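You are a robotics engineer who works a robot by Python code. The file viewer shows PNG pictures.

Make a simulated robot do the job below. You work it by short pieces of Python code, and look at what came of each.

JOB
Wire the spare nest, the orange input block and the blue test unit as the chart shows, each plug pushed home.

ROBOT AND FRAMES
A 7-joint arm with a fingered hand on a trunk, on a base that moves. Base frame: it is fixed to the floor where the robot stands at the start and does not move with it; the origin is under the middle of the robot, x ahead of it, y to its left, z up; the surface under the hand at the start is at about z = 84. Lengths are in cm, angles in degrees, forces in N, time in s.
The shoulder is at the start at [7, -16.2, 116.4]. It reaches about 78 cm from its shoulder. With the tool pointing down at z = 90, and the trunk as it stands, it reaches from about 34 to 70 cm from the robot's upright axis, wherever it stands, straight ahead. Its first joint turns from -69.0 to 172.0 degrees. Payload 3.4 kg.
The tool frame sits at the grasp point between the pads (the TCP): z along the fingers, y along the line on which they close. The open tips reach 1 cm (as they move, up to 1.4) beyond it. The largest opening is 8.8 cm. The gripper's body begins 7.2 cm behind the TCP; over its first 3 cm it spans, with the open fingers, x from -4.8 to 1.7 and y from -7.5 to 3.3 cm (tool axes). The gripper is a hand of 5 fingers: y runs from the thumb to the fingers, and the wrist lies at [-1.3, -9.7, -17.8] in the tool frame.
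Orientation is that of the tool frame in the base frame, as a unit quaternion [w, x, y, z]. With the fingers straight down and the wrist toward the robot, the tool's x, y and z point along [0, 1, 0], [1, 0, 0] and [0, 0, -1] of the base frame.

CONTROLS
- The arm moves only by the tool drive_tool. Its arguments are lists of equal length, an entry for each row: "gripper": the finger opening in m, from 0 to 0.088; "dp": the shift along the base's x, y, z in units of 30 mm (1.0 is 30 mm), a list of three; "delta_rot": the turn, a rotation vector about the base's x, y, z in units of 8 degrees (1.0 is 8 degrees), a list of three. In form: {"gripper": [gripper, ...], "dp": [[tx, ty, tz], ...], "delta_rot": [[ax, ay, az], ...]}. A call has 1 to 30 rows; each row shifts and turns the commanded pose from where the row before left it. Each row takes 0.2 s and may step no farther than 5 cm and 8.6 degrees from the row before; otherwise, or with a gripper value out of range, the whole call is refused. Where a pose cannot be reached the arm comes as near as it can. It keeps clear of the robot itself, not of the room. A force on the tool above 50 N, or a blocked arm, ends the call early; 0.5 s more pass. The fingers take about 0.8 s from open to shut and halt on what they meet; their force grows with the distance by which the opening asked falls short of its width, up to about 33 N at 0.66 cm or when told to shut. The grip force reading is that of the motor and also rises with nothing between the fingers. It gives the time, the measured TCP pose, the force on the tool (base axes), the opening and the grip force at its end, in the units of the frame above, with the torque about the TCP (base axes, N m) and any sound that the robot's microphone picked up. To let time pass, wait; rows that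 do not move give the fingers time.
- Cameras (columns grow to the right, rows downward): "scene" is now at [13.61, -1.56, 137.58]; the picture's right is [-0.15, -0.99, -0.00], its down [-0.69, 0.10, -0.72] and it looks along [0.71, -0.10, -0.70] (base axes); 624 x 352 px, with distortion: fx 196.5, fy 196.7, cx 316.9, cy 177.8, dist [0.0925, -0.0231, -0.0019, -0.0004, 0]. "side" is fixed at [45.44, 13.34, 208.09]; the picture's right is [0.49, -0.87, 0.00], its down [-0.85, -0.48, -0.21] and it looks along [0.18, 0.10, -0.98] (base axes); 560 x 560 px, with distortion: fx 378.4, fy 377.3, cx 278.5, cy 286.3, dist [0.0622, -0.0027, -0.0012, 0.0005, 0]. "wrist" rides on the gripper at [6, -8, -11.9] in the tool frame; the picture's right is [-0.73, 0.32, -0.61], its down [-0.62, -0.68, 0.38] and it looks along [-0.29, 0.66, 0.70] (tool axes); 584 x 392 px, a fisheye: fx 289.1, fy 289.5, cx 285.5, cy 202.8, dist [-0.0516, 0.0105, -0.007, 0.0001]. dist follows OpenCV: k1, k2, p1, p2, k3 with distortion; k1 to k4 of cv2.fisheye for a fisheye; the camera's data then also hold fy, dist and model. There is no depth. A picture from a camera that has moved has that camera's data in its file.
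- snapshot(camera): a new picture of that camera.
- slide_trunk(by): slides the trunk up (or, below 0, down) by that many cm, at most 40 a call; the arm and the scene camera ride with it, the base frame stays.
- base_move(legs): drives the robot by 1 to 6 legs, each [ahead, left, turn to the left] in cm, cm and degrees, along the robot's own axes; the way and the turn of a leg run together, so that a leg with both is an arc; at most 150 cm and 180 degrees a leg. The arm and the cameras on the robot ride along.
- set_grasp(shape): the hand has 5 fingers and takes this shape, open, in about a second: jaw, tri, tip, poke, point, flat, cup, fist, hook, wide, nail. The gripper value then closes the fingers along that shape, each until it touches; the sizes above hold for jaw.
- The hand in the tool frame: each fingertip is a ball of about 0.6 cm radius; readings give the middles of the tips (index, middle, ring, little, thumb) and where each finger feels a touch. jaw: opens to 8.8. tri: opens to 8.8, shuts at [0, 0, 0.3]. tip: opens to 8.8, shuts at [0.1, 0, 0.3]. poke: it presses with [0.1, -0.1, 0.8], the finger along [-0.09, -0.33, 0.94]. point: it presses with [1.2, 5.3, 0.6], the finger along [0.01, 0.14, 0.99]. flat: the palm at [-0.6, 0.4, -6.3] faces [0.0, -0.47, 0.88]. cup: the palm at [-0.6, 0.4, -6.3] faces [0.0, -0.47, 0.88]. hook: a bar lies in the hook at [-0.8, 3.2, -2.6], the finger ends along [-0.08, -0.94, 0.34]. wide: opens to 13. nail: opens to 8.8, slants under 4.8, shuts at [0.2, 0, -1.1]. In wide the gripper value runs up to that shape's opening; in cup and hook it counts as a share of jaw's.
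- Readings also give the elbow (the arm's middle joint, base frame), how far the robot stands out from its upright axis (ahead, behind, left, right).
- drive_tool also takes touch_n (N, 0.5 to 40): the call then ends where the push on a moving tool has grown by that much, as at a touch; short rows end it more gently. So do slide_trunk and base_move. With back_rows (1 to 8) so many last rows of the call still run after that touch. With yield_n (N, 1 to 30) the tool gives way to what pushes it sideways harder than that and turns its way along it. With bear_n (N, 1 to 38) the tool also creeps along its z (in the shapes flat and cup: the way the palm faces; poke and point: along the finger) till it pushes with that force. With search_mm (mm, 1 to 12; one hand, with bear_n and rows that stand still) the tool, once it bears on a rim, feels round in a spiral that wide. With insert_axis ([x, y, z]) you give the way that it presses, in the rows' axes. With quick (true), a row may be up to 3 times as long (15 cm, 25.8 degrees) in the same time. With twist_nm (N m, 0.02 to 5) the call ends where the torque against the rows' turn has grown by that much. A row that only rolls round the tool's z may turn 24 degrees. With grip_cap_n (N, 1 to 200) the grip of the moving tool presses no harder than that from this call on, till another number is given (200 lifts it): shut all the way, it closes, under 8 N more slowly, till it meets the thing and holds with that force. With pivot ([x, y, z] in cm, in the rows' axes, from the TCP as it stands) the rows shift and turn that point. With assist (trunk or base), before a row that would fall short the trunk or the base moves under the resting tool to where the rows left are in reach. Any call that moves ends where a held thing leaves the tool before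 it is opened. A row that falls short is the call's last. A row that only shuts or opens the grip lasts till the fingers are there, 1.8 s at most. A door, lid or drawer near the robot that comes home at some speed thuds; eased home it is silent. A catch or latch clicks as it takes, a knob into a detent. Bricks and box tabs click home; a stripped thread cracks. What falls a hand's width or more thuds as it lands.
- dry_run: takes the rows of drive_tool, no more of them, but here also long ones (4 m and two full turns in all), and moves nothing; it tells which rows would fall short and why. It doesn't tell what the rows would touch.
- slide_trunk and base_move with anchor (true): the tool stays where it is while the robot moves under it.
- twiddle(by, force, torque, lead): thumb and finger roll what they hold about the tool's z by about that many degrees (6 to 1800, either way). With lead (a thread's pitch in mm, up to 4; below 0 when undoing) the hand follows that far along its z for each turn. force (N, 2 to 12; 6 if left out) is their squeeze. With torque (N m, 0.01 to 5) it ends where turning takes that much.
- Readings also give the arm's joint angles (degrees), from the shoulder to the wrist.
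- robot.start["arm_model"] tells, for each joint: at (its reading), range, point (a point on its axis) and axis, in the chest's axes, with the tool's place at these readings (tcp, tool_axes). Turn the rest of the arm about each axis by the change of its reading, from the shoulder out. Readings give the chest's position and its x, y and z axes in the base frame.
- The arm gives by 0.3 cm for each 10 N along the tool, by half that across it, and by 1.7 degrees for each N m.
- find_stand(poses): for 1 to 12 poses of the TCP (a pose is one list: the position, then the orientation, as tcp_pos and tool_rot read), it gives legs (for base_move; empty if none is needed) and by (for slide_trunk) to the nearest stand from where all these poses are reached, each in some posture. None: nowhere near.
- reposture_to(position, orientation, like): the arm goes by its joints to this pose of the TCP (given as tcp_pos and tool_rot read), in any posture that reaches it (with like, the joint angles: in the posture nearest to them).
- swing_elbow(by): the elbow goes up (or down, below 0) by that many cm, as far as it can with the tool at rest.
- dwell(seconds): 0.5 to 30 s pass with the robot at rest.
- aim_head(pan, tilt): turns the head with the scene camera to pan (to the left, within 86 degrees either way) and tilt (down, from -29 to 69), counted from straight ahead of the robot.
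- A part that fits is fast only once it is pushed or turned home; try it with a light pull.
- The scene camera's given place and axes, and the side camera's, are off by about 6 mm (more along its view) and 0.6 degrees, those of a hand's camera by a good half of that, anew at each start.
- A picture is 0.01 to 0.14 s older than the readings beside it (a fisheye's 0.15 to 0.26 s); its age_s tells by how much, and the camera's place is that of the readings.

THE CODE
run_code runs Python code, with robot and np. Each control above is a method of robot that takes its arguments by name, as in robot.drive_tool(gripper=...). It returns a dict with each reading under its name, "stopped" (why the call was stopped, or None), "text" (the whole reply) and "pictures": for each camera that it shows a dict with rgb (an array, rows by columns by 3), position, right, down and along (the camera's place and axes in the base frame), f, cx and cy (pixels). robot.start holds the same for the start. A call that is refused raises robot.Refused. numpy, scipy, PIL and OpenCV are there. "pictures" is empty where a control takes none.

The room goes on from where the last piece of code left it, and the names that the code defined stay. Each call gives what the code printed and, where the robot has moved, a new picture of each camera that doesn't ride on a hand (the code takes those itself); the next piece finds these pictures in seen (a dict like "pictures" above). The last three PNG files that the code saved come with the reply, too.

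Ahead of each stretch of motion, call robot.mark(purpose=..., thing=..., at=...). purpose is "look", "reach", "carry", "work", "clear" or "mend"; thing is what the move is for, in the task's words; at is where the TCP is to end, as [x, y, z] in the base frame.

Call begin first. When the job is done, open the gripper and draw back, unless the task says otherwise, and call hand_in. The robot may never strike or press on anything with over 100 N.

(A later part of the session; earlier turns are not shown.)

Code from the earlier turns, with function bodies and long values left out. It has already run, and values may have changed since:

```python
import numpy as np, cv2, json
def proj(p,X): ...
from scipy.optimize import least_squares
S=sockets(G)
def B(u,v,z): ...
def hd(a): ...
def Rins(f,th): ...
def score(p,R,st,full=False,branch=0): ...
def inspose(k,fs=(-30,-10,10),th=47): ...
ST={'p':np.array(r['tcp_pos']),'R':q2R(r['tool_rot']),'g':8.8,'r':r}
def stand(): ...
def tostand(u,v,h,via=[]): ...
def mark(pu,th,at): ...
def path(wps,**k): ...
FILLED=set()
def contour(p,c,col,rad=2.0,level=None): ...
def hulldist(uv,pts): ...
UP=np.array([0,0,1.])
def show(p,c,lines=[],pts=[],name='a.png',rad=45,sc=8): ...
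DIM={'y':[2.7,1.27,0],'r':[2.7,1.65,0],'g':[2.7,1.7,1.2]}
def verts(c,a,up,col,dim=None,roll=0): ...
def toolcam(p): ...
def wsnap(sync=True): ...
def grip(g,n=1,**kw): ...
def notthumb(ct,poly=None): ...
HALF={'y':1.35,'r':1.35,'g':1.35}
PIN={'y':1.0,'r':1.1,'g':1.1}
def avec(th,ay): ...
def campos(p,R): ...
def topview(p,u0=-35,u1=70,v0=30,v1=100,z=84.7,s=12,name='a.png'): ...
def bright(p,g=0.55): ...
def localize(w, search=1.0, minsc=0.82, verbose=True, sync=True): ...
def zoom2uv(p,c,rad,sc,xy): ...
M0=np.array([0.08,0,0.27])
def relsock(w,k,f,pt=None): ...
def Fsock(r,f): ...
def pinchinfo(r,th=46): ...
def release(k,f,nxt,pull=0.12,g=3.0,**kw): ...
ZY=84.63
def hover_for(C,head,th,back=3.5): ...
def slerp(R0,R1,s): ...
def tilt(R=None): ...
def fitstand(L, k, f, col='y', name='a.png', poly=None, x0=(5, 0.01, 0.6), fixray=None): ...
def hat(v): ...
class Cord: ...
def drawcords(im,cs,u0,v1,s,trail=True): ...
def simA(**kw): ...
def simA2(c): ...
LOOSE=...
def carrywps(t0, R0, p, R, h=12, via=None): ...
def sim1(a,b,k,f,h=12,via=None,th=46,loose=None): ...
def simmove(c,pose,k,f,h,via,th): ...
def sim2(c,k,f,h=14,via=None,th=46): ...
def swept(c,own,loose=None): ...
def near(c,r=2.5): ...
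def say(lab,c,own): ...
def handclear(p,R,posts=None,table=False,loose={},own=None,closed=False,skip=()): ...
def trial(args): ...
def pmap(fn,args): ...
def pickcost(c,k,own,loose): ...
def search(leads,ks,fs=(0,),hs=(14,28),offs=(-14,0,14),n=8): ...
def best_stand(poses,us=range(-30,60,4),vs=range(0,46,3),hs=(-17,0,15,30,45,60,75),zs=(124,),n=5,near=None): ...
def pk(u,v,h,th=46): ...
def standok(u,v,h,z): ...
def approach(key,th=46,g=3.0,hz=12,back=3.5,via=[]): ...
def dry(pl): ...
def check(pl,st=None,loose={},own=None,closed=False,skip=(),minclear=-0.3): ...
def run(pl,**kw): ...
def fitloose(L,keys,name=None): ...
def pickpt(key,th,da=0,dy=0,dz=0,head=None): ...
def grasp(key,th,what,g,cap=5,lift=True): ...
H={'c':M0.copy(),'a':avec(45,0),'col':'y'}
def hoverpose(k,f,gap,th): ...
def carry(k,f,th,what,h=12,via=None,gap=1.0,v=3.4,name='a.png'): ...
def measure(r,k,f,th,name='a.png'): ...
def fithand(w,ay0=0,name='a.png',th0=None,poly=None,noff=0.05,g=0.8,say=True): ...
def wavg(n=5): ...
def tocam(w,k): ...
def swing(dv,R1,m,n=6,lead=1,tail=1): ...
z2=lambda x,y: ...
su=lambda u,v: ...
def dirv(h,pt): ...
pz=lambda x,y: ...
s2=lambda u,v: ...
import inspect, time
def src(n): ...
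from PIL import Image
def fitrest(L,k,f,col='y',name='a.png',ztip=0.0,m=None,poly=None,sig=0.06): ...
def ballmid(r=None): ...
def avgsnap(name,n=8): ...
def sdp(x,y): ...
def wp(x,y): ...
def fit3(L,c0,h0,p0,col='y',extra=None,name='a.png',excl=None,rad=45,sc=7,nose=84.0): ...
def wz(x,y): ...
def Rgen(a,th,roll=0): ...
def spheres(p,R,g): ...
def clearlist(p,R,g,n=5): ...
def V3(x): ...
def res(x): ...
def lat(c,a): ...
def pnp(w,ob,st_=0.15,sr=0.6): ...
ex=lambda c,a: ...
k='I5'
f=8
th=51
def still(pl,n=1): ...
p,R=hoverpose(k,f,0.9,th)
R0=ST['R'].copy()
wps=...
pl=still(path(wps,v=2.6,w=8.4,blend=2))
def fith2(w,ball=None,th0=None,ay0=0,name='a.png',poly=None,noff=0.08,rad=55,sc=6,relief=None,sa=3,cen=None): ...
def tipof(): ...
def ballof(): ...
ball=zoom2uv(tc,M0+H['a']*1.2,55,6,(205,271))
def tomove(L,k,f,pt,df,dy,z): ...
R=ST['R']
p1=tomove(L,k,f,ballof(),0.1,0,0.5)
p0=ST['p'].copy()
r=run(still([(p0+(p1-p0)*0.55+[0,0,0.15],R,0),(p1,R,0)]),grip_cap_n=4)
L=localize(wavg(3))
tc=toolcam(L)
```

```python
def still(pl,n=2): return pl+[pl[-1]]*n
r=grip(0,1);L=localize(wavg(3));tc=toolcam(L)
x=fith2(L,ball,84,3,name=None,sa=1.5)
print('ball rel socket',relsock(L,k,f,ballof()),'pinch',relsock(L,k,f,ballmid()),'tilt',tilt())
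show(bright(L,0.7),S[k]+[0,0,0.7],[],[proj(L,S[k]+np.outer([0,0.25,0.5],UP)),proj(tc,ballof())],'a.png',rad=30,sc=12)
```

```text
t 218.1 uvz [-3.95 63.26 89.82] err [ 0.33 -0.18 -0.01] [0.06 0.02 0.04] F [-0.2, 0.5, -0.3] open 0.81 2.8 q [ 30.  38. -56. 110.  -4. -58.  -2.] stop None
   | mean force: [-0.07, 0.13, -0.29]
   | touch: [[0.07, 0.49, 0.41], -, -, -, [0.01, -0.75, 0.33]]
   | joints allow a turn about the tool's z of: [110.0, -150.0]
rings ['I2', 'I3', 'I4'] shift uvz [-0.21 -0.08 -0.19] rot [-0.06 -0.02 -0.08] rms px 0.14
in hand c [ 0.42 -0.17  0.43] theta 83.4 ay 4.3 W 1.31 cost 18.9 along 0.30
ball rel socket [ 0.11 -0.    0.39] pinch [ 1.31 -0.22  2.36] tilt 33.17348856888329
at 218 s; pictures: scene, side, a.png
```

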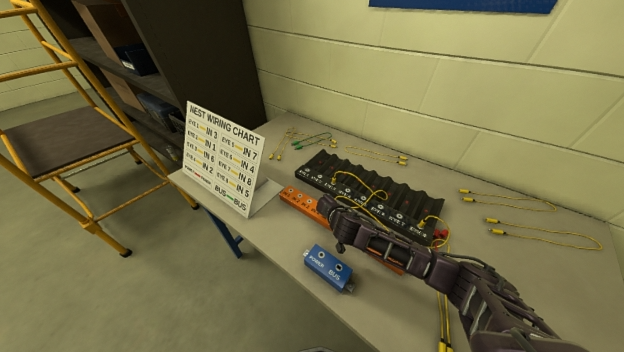

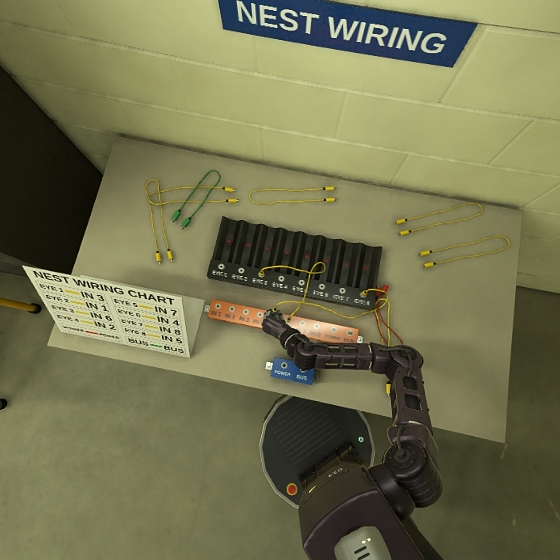

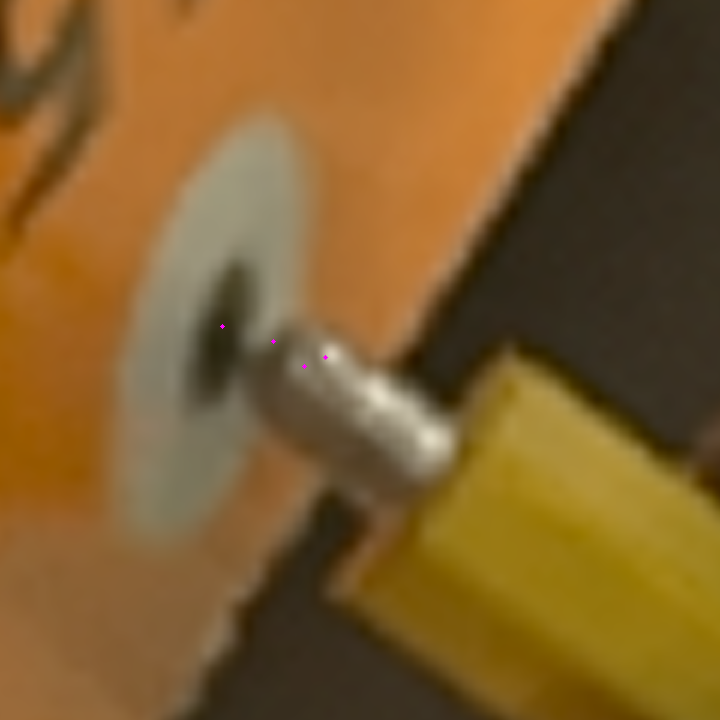

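```python
R=ST['R'];p0=ST['p'].copy();d=hd(f)*-0.17+[0,0,-0.42]
r=run(still([(p0+d*s,R,0) for s in (0.5,1)]));pinchinfo(r,th);print(Fsock(r,f))
L=localize(wavg(3));tc=toolcam(L);print('old model ball',relsock(L,k,f,ballof()),'pinch',relsock(L,k,f,ballmid()))
show(bright(L,0.7),S[k]+[0,0,1.3],[],[proj(L,S[k]+np.outer([0,0.25,0.5],UP)),proj(tc,ballof())],'a.png',rad=45,sc=9)
```

```text
t 219.0 uvz [-4.06 63.25 89.64] err [ 0.18 -0.05  0.41] [0.03 0.03 0.08] F [1.5, -0.2, 0.3] open 0.8 3.1 q [ 29.  38. -56. 110.  -5. -57.  -2.] stop None
   | mean force: [0.89, -0.15, 0.33]
   | touch: [[0.17, 0.55, 0.41], -, -, -, [-0.13, -0.91, 0.3]]
   | joints allow a turn about the tool's z of: [110.0, -150.0]
   index centre f 0.03 y 0.89 a 0.11 contact-centre f 0.03 y -0.34 a 0.05
   thumb centre f 0.15 y -1.29 a -0.02 contact-centre f 0.01 y 0.38 a -0.12
[ 0.74 -0.51  0.33]
rings ['I2', 'I3', 'I4'] shift uvz [-0.1  -0.1  -0.16] rot [ 0.    0.   -0.06] rms px 0.10
old model ball [0.02 0.02 0.14] pinch [ 1.29 -0.18  2.15]
at 219 s; pictures: scene, side, a.png
```

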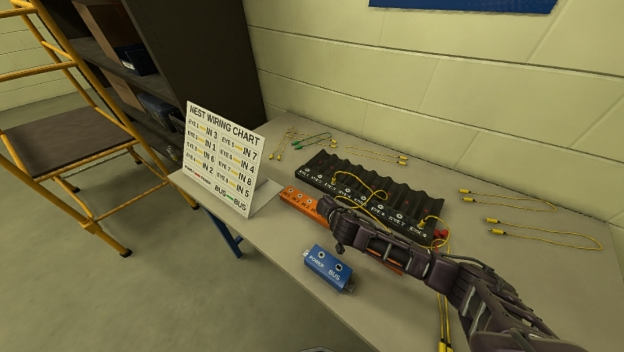

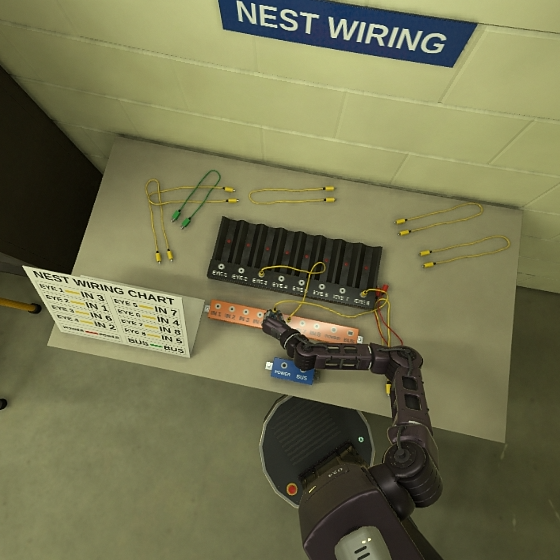

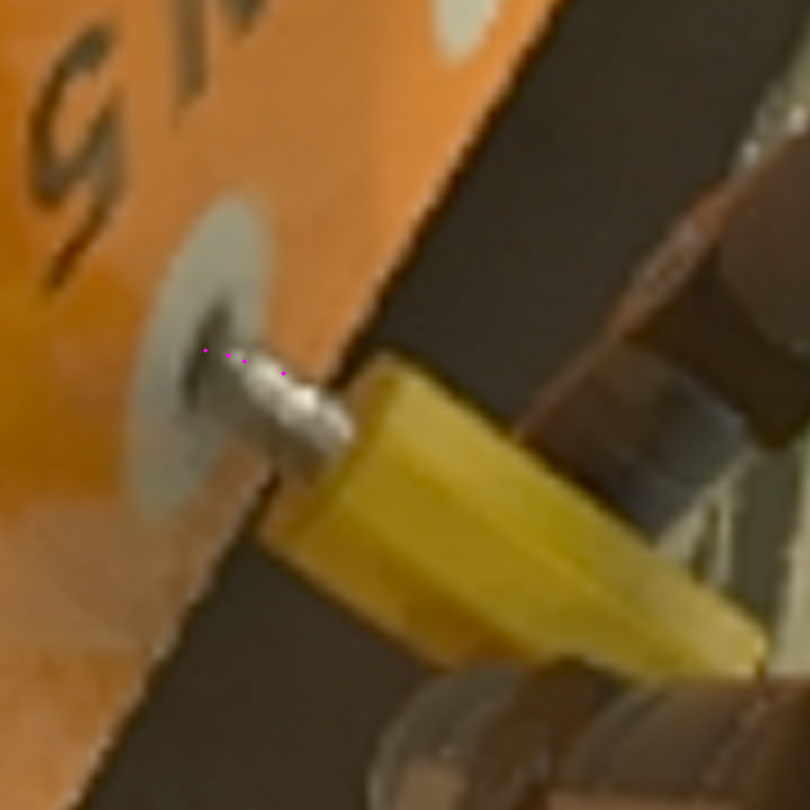

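```python
m=ballmid();R=ST['R']
r=run(swing(hd(f)*-0.65+hd(f+90)*0.15,R,m,n=4,lead=0,tail=2),bear_n=2,insert_axis=[0,0,-1],grip_cap_n=4);pinchinfo(r,th);print(Fsock(r,f))
L=localize(wavg(3));tc=toolcam(L);print('pinch',relsock(L,k,f,ballmid()))
show(bright(L,0.7),S[k]+[0,0,1.3],[],[proj(L,S[k]+np.outer([0,0.5,2.7],UP))],'a.png',rad=45,sc=9)
```

```text
t 220.4 uvz [-4.04 62.53 89.48] err [ 0.09 -0.2   0.08] [ 0.1  -0.08  0.11] F [2.1, 0.4, 2.0] open 0.91 4.0 q [ 29.  38. -56. 111.  -6. -58.  -1.] stop None
   | mean force: [1.72, 0.06, 2.26]
   | touch: [[0.13, 0.54, 0.35], -, -, -, [-0.12, -0.88, 0.2]]
   | joints allow a turn about the tool's z of: [110.0, -150.0]
   index centre f 0.03 y 0.89 a 0.11 contact-centre f 0.00 y -0.35 a -0.02
   thumb centre f 0.08 y -1.29 a -0.15 contact-centre f -0.01 y 0.41 a -0.05
[ 1.58 -0.68  2.26]
rings ['I2', 'I3', 'I4'] shift uvz [-0.15 -0.1  -0.15] rot [-0.03 -0.01 -0.06] rms px 0.12
pinch [ 0.59 -0.07  2.19]
at 220 s; pictures: scene, side, a.png
```

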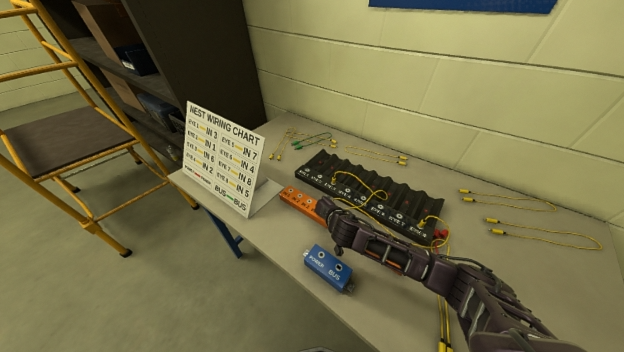

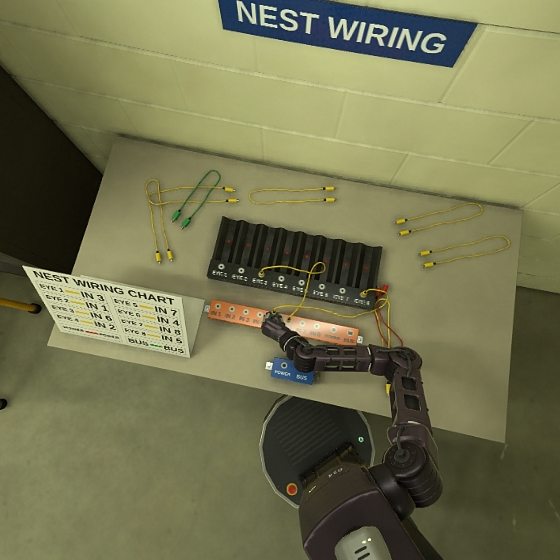

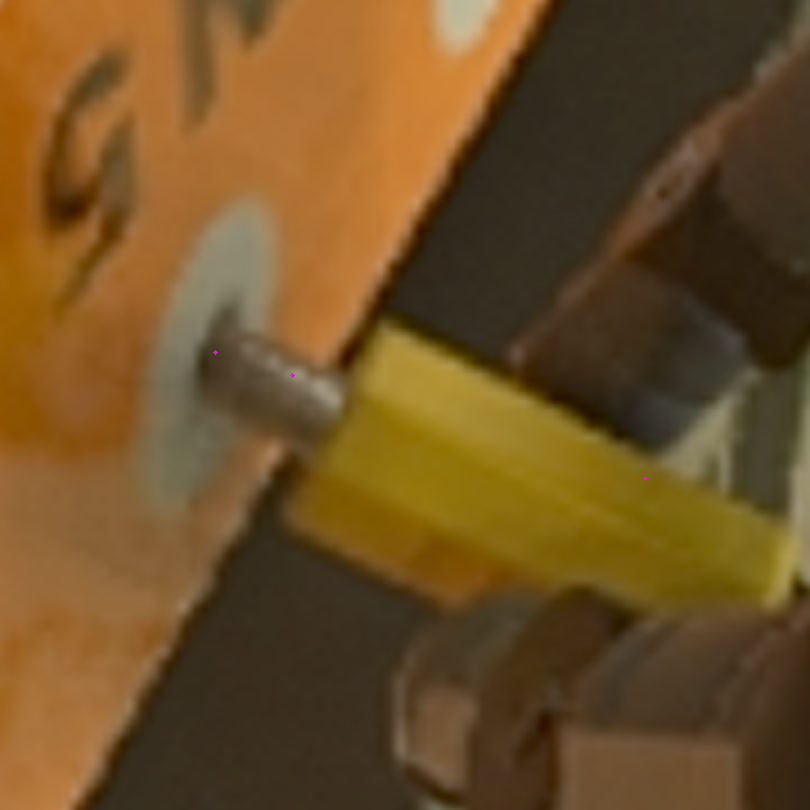

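```python
m=ballmid();R=ST['R']
r=run(swing(hd(f)*-0.66+hd(f+90)*0.07,R,m,n=4,lead=0,tail=2),bear_n=3,insert_axis=[0,0,-1],grip_cap_n=5);pinchinfo(r,th);print(Fsock(r,f))
L=localize(wavg(3));tc=toolcam(L);print('pinch',relsock(L,k,f,ballmid()))
x,pose_,im=fitstand(L,k,f,x0=(1,0.01,0.6))
```

```text
t 221.8 uvz [-4.07 61.94 89.49] err [ 0.15 -0.09  0.12] [-0.34 -0.21  0.15] F [1.2, -1.3, 2.6] open 0.83 5.3 q [ 28.  37. -56. 112.  -6. -60.  -2.] stop None
   | mean force: [1.48, -0.48, 2.89]
   | touch: [[0.06, 0.51, 0.41], -, -, -, [0.04, -0.77, 0.12]]
   | joints allow a turn about the tool's z of: [110.0, -150.0]
   index centre f 0.03 y 0.89 a 0.11 contact-centre f 0.10 y -0.38 a -0.04
   thumb centre f 0.04 y -1.26 a -0.08 contact-centre f -0.13 y 0.49 a -0.04
[ 1.14 -1.06  2.89]
rings ['I2', 'I3', 'I4'] shift uvz [-0.1  -0.08 -0.17] rot [-0.02 -0.   -0.05] rms px 0.13
pinch [-0.07  0.06  2.12]
lean f 1.4 y 0.6 gap 0.74 res 0.59
at 222 s; pictures: scene, side, a.png
```

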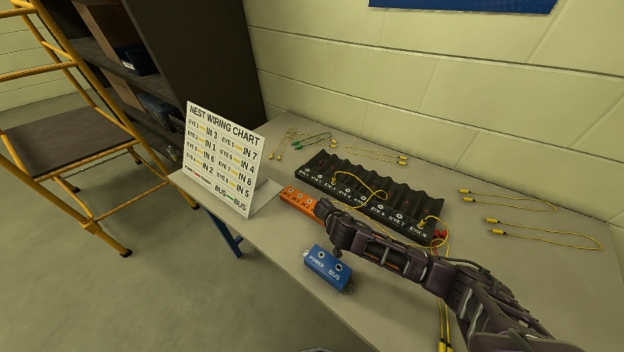

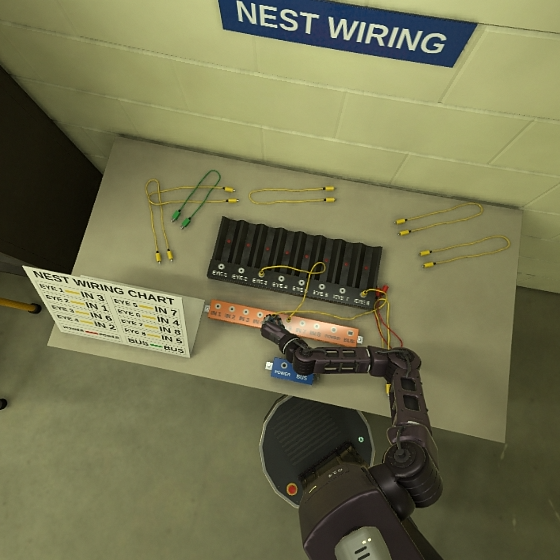

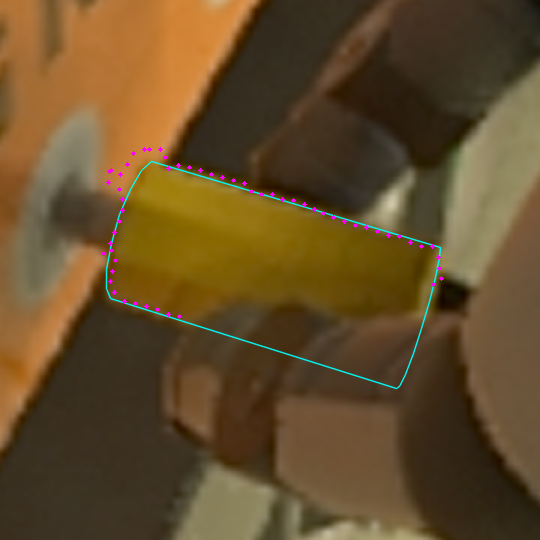

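```python
def push(k,f,n1=5,n2=8,F2=18,corr=(0,0)):
    R=ST['R'];m=ballmid()
    r=run(swing(hd(f)*corr[0]+hd(f+90)*corr[1],R,m,n=1,lead=0,tail=n1-1),bear_n=10,insert_axis=[0,0,-1],grip_cap_n=13)
    L=localize(wavg(2),minsc=0.75,verbose=False);d=relsock(L,k,f,ballmid());pinchinfo(r,th);print('F',Fsock(r,f),'pinch',d)
    if 'snap' in r['text']: return r,L
    if np.hypot(*d[:2])>0.45 or r['opening']<0.25: print('HALT');return r,L
    c=-np.clip(d[:2],-0.2,0.2)*0.6*(np.abs(d[:2])>0.1)
    r=run(swing(hd(f)*c[0]+hd(f+90)*c[1],ST['R'],ballmid(),n=1,lead=0,tail=n2-1),bear_n=F2,insert_axis=[0,0,-1],grip_cap_n=18)
    L=localize(wavg(2),minsc=0.75,verbose=False);pinchinfo(r,th);print('F',Fsock(r,f),'pinch',relsock(L,k,f,ballmid()))
    return r,L
r,L=push(k,f,corr=(0.04,0))
x,pose_,im=fitstand(L,k,f,x0=(1,0.01,0.1))
```

```text
t 223.1 uvz [-4.07 61.94 89.23] err [ 0.12 -0.16 -0.11] [ 0.38 -0.08  0.1 ] F [1.3, -0.2, 7.2] open 0.81 13.3 q [ 28.  37. -56. 111.  -7. -59.  -1.] stop None
   | mean force: [1.13, -0.44, 6.04]
   | touch: [[0.14, 0.52, 0.33], -, -, -, [-0.1, -0.8, 0.17]]
   | joints allow a turn about the tool's z of: [110.0, -150.0]
   index centre f -0.00 y 0.76 a -0.01 contact-centre f 0.01 y -0.24 a 0.10
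   thumb centre f 0.03 y -1.25 a -0.15 contact-centre f 0.00 y 0.45 a -0.05
F [ 0.84 -0.88  6.04] pinch [-0.12  0.09  1.96]
t 224.9 uvz [-4.14 61.88 89.04] err [ 0.07 -0.18 -0.04] [ 0.36 -0.18  0.02] F [0.0, -1.3, 16.4] open 0.69 18.3 q [ 28.  37. -56. 110.  -8. -58.  -1.] stop None
   | mean force: [0.71, -0.98, 15.74]
   | touch: [[-0.02, 0.59, 0.3], -, -, -, [-0.21, -0.75, 0.27]]
   | joints allow a turn about the tool's z of: [110.0, -150.0]
   index centre f -0.00 y 0.76 a -0.01 contact-centre f 0.09 y -0.17 a -0.04
   thumb centre f 0.19 y -1.11 a -0.30 contact-centre f -0.01 y 0.36 a 0.07
F [ 0.23 -1.19 15.74] pinch [-0.1   0.12  1.77]
lean f 10.9 y 10.5 gap 0.41 res 0.47
at 225 s; pictures: scene, side, a.png
```

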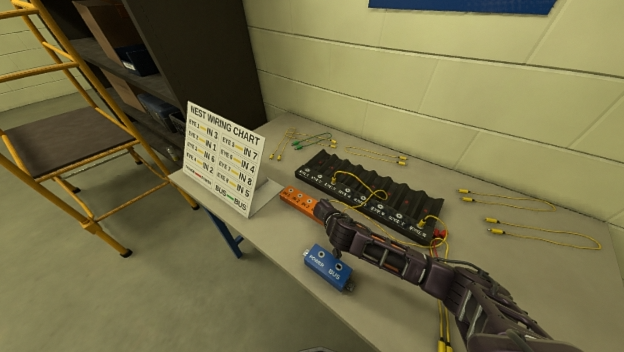

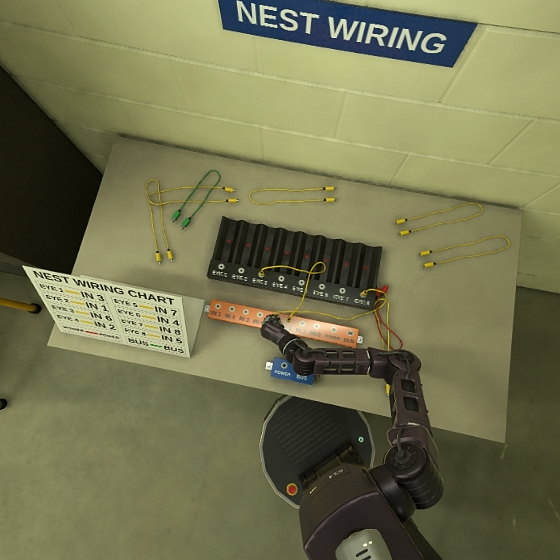

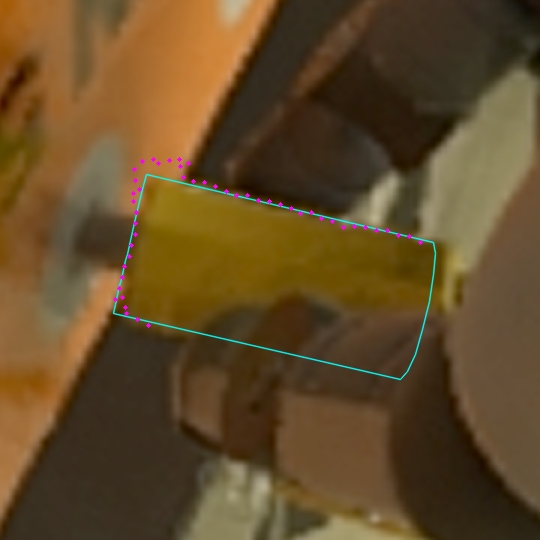

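```python
r=run(swing(hd(f)*-0.17+hd(f+90)*-0.22,ST['R'],ballmid(),n=2,lead=0,tail=4),bear_n=18,insert_axis=[0,0,-1],grip_cap_n=18)
L=localize(wavg(2),minsc=0.75);pinchinfo(r,th);print('F',Fsock(r,f),'pinch',relsock(L,k,f,ballmid()))
x,pose_,im=fitstand(L,k,f,x0=(1,0.01,0.1))
```

```text
t 226.3 uvz [-3.97 61.68 88.62] err [ 0.09 -0.04 -0.2 ] [ 0.01 -0.1   0.12] F [1.2, -0.7, 16.7] open 0.7 17.4 q [ 27.  37. -56. 110.  -9. -57.  -1.] stop None
   | mean force: [1.49, -0.53, 13.48]
   | touch: [[0.15, 0.57, 0.31], -, -, -, [0.02, -0.84, 0.22]]
   | joints allow a turn about the tool's z of: [110.0, -150.0]
   | heard: snap
rings ['I2', 'I3', 'I4'] shift uvz [-0.09 -0.12 -0.19] rot [-0.03 -0.   -0.02] rms px 0.16
   index centre f 0.10 y 0.96 a -0.04 contact-centre f -0.11 y -0.39 a 0.12
   thumb centre f 0.03 y -1.17 a -0.09 contact-centre f -0.03 y 0.33 a 0.01
F [ 1.12 -1.11 13.48] pinch [-0.25 -0.09  1.3 ]
lean f -0.2 y -1.8 gap -0.00 res 0.67
at 226 s; pictures: scene, side, a.png
```

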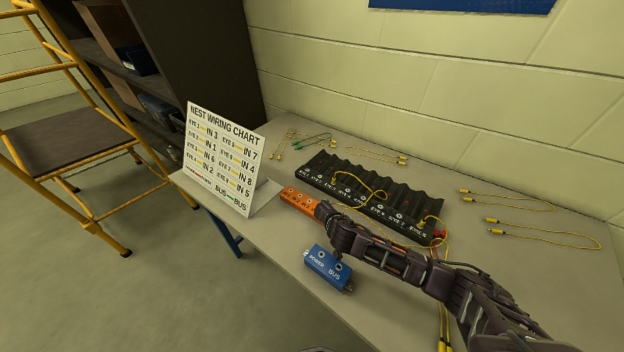

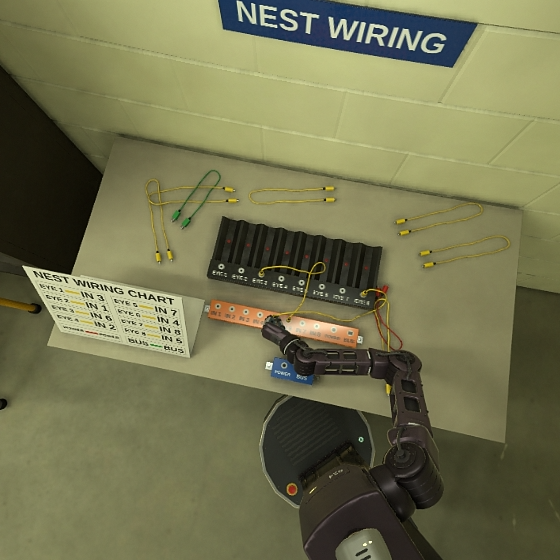

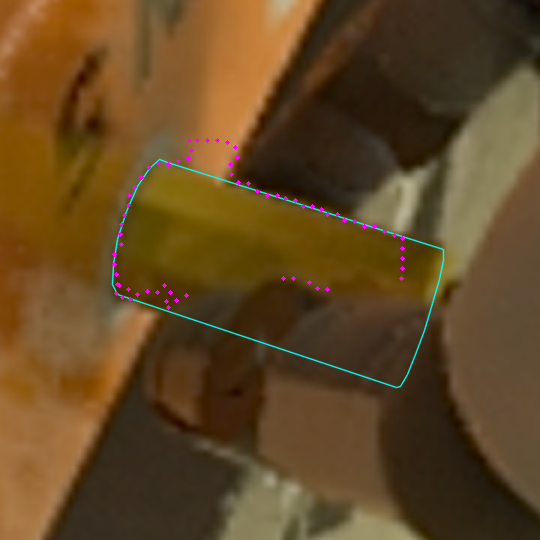

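```python
def pullcheck(k,f,what,cap=8,n=6):
    mark('work','light pull on the plug in '+what,ST['p']+[0,0,0.6])
    r=grip(0,n,bear_n=3,insert_axis=[0,0,1],grip_cap_n=cap);L=localize(wsnap(),verbose=False);pinchinfo(r,th)
    print('pull F',r['wrist_force'],'pinch',relsock(L,k,f,ballmid(r)));FILLED.add(k);return L
L=pullcheck(k,f,'IN 5');x,pose_,im=fitstand(L,k,f,x0=(1,0.01,0.1))
LOOSE.pop('C1',None)
sd=avgsnap('side',4);topview(sd,-30,60,38,95,85,12,'b.png')
```

```text
t 227.8 uvz [-3.86 62.06 89.23] err [0.41 0.   0.79] [-0.6   0.45 -0.09] F [-0.4, -0.6, -5.3] open 0.69 8.1 q [ 28.  37. -56. 112.  -7. -59.  -2.] stop None
   | mean force: [1.36, -0.3, 0.23]
   | touch: [[0.11, 0.53, 0.34], -, -, -, [0.46, -0.8, 0.26]]
   | joints allow a turn about the tool's z of: [110.0, -150.0]
   index centre f 0.09 y 0.91 a 0.09 contact-centre f -0.06 y -0.38 a -0.02
   thumb centre f -0.29 y -1.20 a 0.42 contact-centre f 0.04 y 0.40 a -0.13
pull F [-0.4, -0.6, -5.3] pinch [-0.18 -0.12  1.62]
lean f 4.7 y 1.2 gap -0.00 res 1.29
at 228 s; pictures: scene, side, a.png, b.png
```

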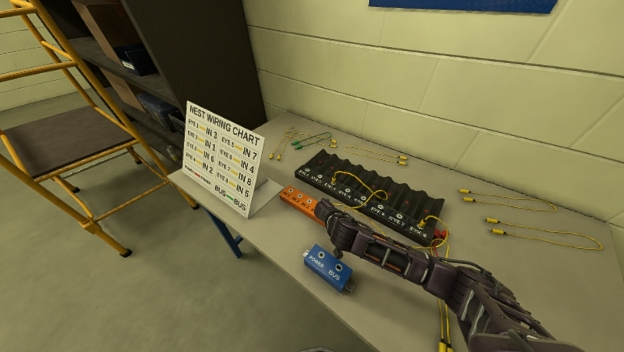

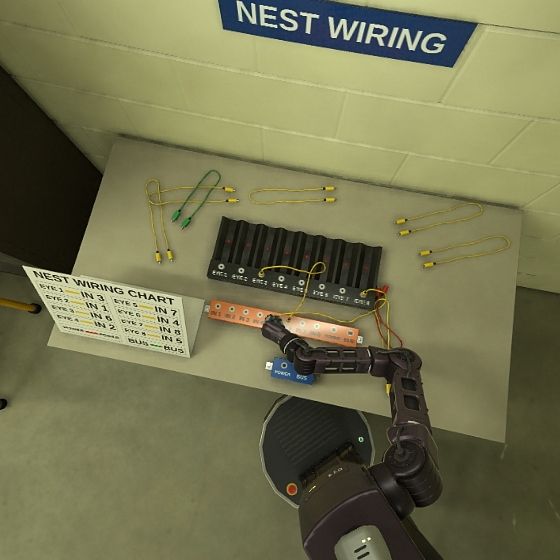

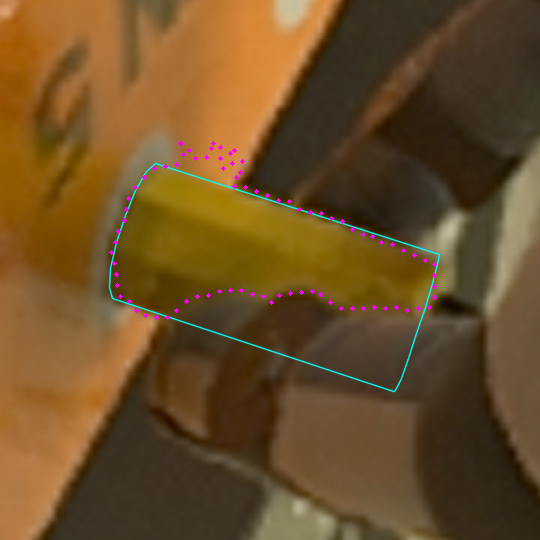

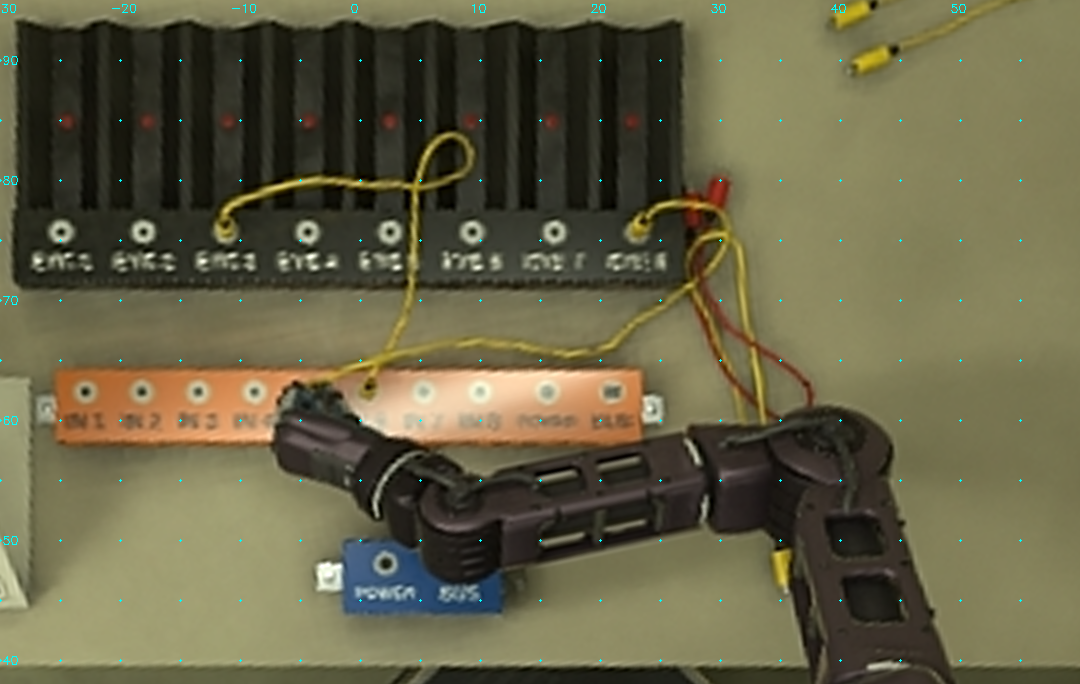

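```python
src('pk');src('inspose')
H.update(c=np.array([0.05,-0.12,0.35]),a=avec(46,0))
poses=[pk(37,47.7,170,45),pk(35.3,47.7,175,45),pk(35,50,150,45),inspose('E7',(0,15,30)),inspose('I8',(15,30,40))]
print([round(max(score(p,R,stand()) for p,R in (ps if isinstance(ps,list) else [ps])),1) for ps in poses])
t0=time.time()
print(best_stand(poses,us=range(5,56,5),vs=range(0,31,5),hs=(0,15,30,45,60,75),zs=(124,132,140),n=8,near=stand()),time.time()-t0)
```

```text
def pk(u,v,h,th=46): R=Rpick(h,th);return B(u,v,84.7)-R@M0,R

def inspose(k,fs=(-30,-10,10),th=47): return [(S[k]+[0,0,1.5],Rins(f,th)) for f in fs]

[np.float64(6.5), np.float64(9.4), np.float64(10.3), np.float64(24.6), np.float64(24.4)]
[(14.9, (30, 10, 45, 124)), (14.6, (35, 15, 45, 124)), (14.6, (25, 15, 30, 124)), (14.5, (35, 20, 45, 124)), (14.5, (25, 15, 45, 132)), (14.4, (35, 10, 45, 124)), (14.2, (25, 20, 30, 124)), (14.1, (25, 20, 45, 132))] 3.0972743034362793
at 228 s; pictures: none, as the robot has not moved
```

```python
for st in [stand(),(30,10,45,124),(35,15,45,124),(25,15,30,124),(24.6,15.8,44.6,132)]:
    print(np.round(st),[[np.round(x).tolist() for x in score(*ps,st,True)] for ps in poses[:2]])
hv,Rp=hover_for(B(37,47.7,ZY),170,45,3.5);R0=ST['R']
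nxt=[(B(3,56,97),slerp(R0,Rp,0.15),3.0),(B(22,54,99),slerp(R0,Rp,0.55),3.0),(np.r_[hv[:2],94],slerp(R0,Rp,0.95),3.0),(hv,Rp,3.0)]
pl=release('I5',8,nxt,pull=0.3)
print(len(pl),[round(score(p,R,stand())) for p,R,_ in pl]);print(dry(pl[:30]))
```

```text
[ 25.  16.  45. 124.] [[7.0, [-58.0, 55.0, 23.0, 96.0, 125.0, -70.0, -60.0], 85.0], [9.0, [-54.0, 58.0, 18.0, 97.0, 124.0, -70.0, -59.0], 85.0]]
[ 30  10  45 124] [[17.0, [-40.0, 71.0, -1.0, 88.0, 140.0, -62.0, -63.0], 95.0], [18.0, [-25.0, 76.0, -19.0, 88.0, 143.0, -60.0, -66.0], 100.0]]
[ 35  15  45 124] [[23.0, [-40.0, 63.0, 2.0, 103.0, 125.0, -54.0, -48.0], 85.0], [23.0, [-30.0, 66.0, -8.0, 102.0, 124.0, -55.0, -47.0], 85.0]]
[ 25  15  30 124] [[20.0, [-8.0, 77.0, -37.0, 94.0, 138.0, -59.0, -64.0], 100.0], [20.0, [23.0, 77.0, -71.0, 94.0, 142.0, -57.0, -66.0], 105.0]]
[ 25.  16.  45. 132.] [[17.0, [-35.0, 64.0, -18.0, 77.0, 144.0, -60.0, -82.0], 105.0], [19.0, [-27.0, 66.0, -27.0, 78.0, 143.0, -59.0, -81.0], 105.0]]
22 [21, 21, 21, 19, 15, 10, 10, 6, 4, 2, 2, 3, 6, 9, 12, 8, 4, 1, -2, 0, 3, 4]
dry: would fall short: row 9, 10, 11, 12, 13, 14 (row 9: joint 4 at its end (1 is at the shoulder); short by 1.3 cm and 2.0 degrees; another posture of the arm reaches the last pose; with assist the robot looks for a place from which the rows are in reach)
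False
at 228 s; pictures: scene, side
```

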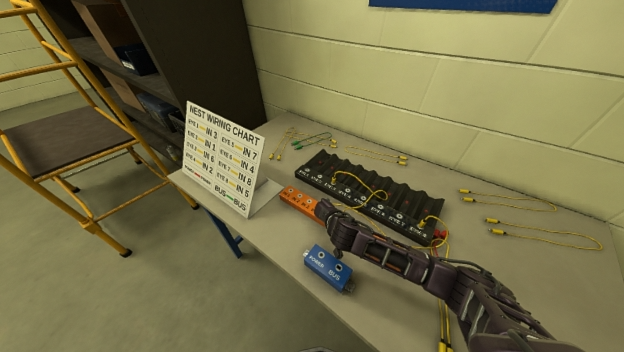

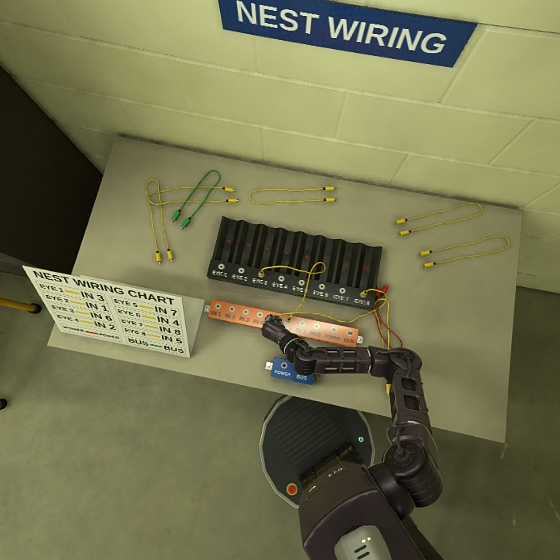

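```python
def pathscore(pairs,st,n=7,h=94):
    m=99
    for (p0,R0),(p1,R1) in pairs:
        for s in np.linspace(0,1,n):
            p=p0+(p1-p0)*s;p[2]=max(p[2],min(h,p0[2]+s*40,p1[2]+(1-s)*40));m=min(m,score(p,slerp(R0,R1,s),st))
    return m
def beststand2(pairs,us,vs,hs,zs,near=None,n=8,cap=18):
    near=stand() if near is None else near;out=[]
    cand=[(u,v,h,z) for u in us for v in vs for h in hs for z in zs if standok(u,v,h,z)]
    for st in cand:
        m=min(score(*p,st) for pr in pairs for p in pr)
        if m>3: m=pathscore(pairs,st)
        out.append((round(min(m,cap)-np.hypot(st[0]-near[0],st[1]-near[1])/8-abs(st[2]-near[2])/12-abs(st[3]-near[3])/6,1),round(m),st))
    return sorted(out,reverse=True)[:n]
ip=lambda k,f,th=47:(S[k]+[0,0,2],Rins(f,th))
pairs=[(pk(37,47.7,170,45),ip('E7',10)),(pk(35.3,47.7,172,45),ip('I8',30)),(ip('E7',10),pk(35,50,150,45))]
t0=time.time();print(beststand2(pairs,range(25,46,5),range(2,21,4),(25,35,45,55),(123.7,)),time.time()-t0)
```

```text
[(np.float64(16.6), 23, (35, 14, 45, 123.7)), (np.float64(16.5), 23, (30, 14, 35, 123.7)), (np.float64(16.5), 22, (35, 10, 45, 123.7)), (np.float64(16.2), 18, (35, 6, 45, 123.7)), (np.float64(16.2), 18, (30, 10, 35, 123.7)), (np.float64(16.1), 19, (25, 18, 25, 123.7)), (np.float64(16.1), 19, (25, 14, 25, 123.7)), (np.float64(16.1), 17, (25, 14, 35, 123.7))] 2.358099937438965
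at 228 s; pictures: none, as the robot has not moved
```

```python
pl=release('I5',8,[(B(-3.5,58.5,98),slerp(R0,Rp,0.06),3.0)],pull=0)
pl[0]=(pl[0][0]-[0,0,0.15],pl[0][1],3.0);pl[1]=pl[0]
check(pl,skip=('I5',));mark('clear','plug in IN 5',pl[-1][0]);r=run(pl)
mark('reach','front right yellow lead',hv);tostand(35,12,45)
sc_=avgsnap('scene',8);sd=avgsnap('side',6)
topview(sd,15,55,40,85,84.6,22,'a.png');topview(sc_,15,55,40,85,84.6,22,'b.png')
```

```text
n 7 min score 9.3 clear (0.5, 'tip/9') at row 0
t 229.6 uvz [-3.2  58.57 98.42] err [ 0.15 -0.26  0.42] [-0.11 -0.12  0.45] F [0.8, 0.2, 0.1] open 3.04 0.1 q [ 35.  38. -51. 128.   9. -79.  -5.] stop None
   | joints allow a turn about the tool's z of: [100.0, -160.0]
t 231.2 uvz [ 7.12 54.41 98.42] err [0. 0. 0.] [0. 0. 0.] F [-0.2, -1.0, -0.2] open 3.04 0.0 q [ 35.  38. -51. 128.   8. -79.  -5.] stop None
stand [ 35.1  11.9  44.8 123.6]
at 231 s; pictures: scene, side, a.png, b.png
```

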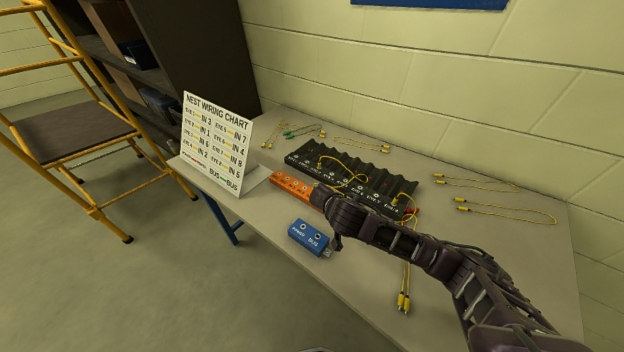

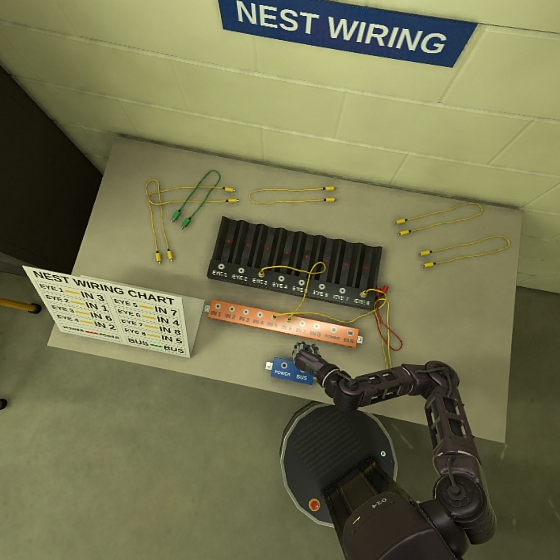

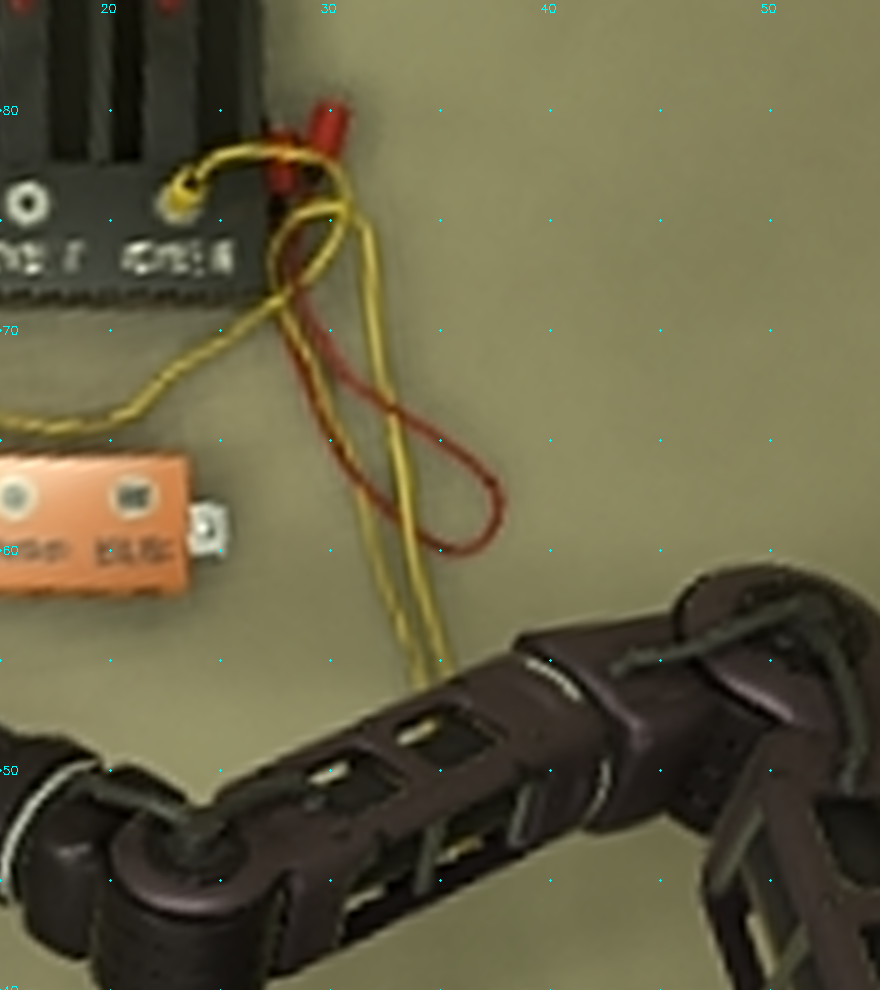

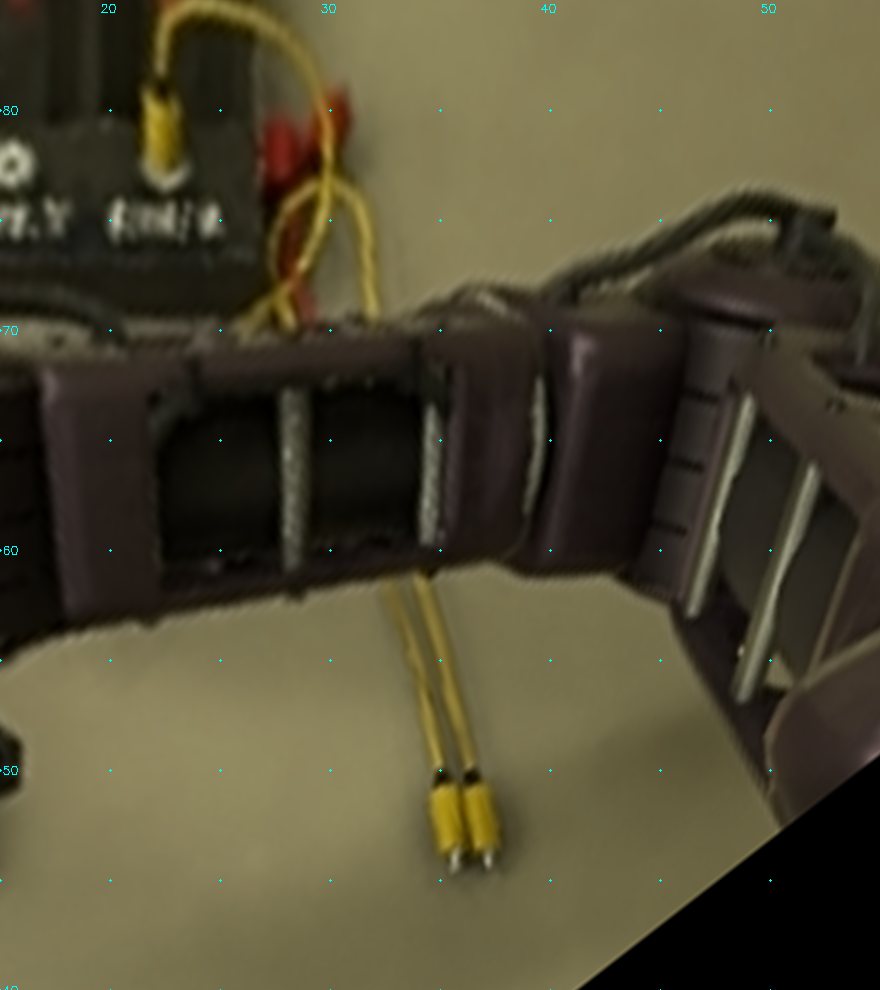

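```python
LOOSE.update(B1=(35.3,47.75,190),B2=(36.85,47.85,192),R1=(29.9,79,-20),R2=(27.8,77.6,0))
st=stand()
for h_ in (172,180,185,192):
    for th_ in (45,50): print(h_,th_,[np.round(x).tolist() for x in score(*pk(36.85,47.85,h_,th_),st,True)])
hv,Rp=hover_for(B(36.6,47.85,ZY),190,45,4.0);R0=ST['R']
pl=still(path([(B(22,53,98),slerp(R0,Rp,0.5),1.2),(np.r_[hv[:2],93],slerp(R0,Rp,0.95),1.2),(hv,Rp,1.2)],blend=3))
print(len(pl),[round(score(p,R,stand())) for p,R,_ in pl]);print(dry(pl[:30]))
```

```text
172 45 [23.0, [-29.0, 70.0, -10.0, 96.0, 133.0, -56.0, -53.0], 90.0]
172 50 [23.0, [-35.0, 67.0, 0.0, 101.0, 124.0, -54.0, -49.0], 85.0]
180 45 [21.0, [-5.0, 77.0, -40.0, 93.0, 141.0, -56.0, -62.0], 100.0]
180 50 [23.0, [-20.0, 75.0, -21.0, 98.0, 133.0, -54.0, -58.0], 95.0]
185 45 [19.0, [6.0, 77.0, -50.0, 92.0, 140.0, -59.0, -63.0], 100.0]
185 50 [23.0, [-2.0, 78.0, -42.0, 97.0, 137.0, -54.0, -63.0], 100.0]
192 45 [17.0, [31.0, 76.0, -78.0, 90.0, 142.0, -61.0, -68.0], 105.0]
192 50 [22.0, [28.0, 79.0, -74.0, 95.0, 140.0, -56.0, -68.0], 105.0]
19 [13, 15, 14, 14, 14, 15, 17, 19, 21, 24, 23, 23, 23, 19, 16, 15, 14, 14, 14]
True
at 231 s; pictures: scene, side
```

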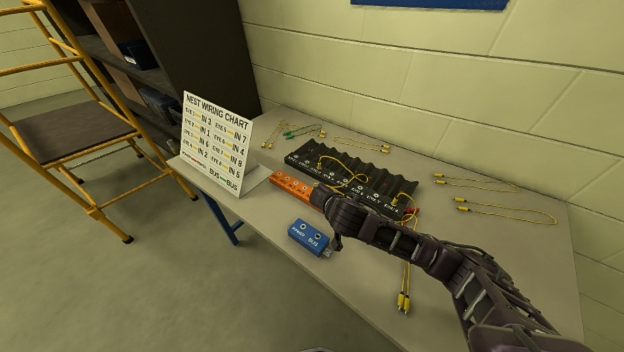

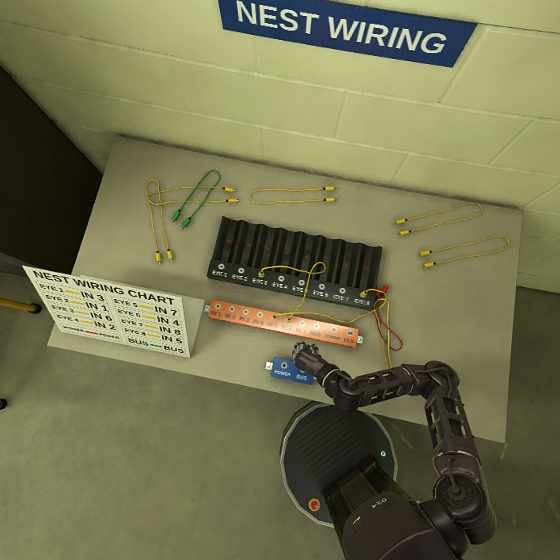

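```python
th=45
hv,Rp=hover_for(B(36.75,48.4,ZY),191,th,3.8);R0=ST['R']
pl=still(path([(B(22,53,98),slerp(R0,Rp,0.5),1.0),(np.r_[hv[:2],93],slerp(R0,Rp,0.95),1.0),(hv,Rp,1.0)],blend=3))
check(pl);mark('reach','plug of the yellow lead for EYE 7',hv);r=run(pl)
w=wavg(3);L=localize(w)
Image.fromarray(bright(L,0.8)['rgb']).resize((1168,784),Image.LANCZOS).save('a.png')
Vs=[hulldist(proj(L,verts(B(*LOOSE[q][:2],ZY),hd(LOOSE[q][2]),UP,'y')),np.zeros((1,2)))[1] for q in ('B1','B2')]
show(bright(L,0.75),B(36,48.3,ZY),Vs,[],'b.png',rad=60,sc=7)
```

```text
n 19 min score 12.3 clear (10.3, 'lpip/0') at row 16
t 235.1 uvz [36.72 51.46 87.42] err [ 0.09 -0.01 -0.03] [0.42 0.09 0.11] F [-0.2, 0.2, -0.4] open 1.04 0.0 q [ 13.  75. -48.  88. 136. -71. -60.] stop None
   | mean force: [0.14, -0.6, 0.0]
   | joints allow a turn about the tool's z of: [100.0, -10.0]
rings ['I7', 'I8', 'IP', 'IB', 'TP', 'TB'] shift uvz [-0.05 -0.03 -0.05] rot [ 0.02  0.12 -0.1 ] rms px 0.09
at 235 s; pictures: scene, side, a.png, b.png
```

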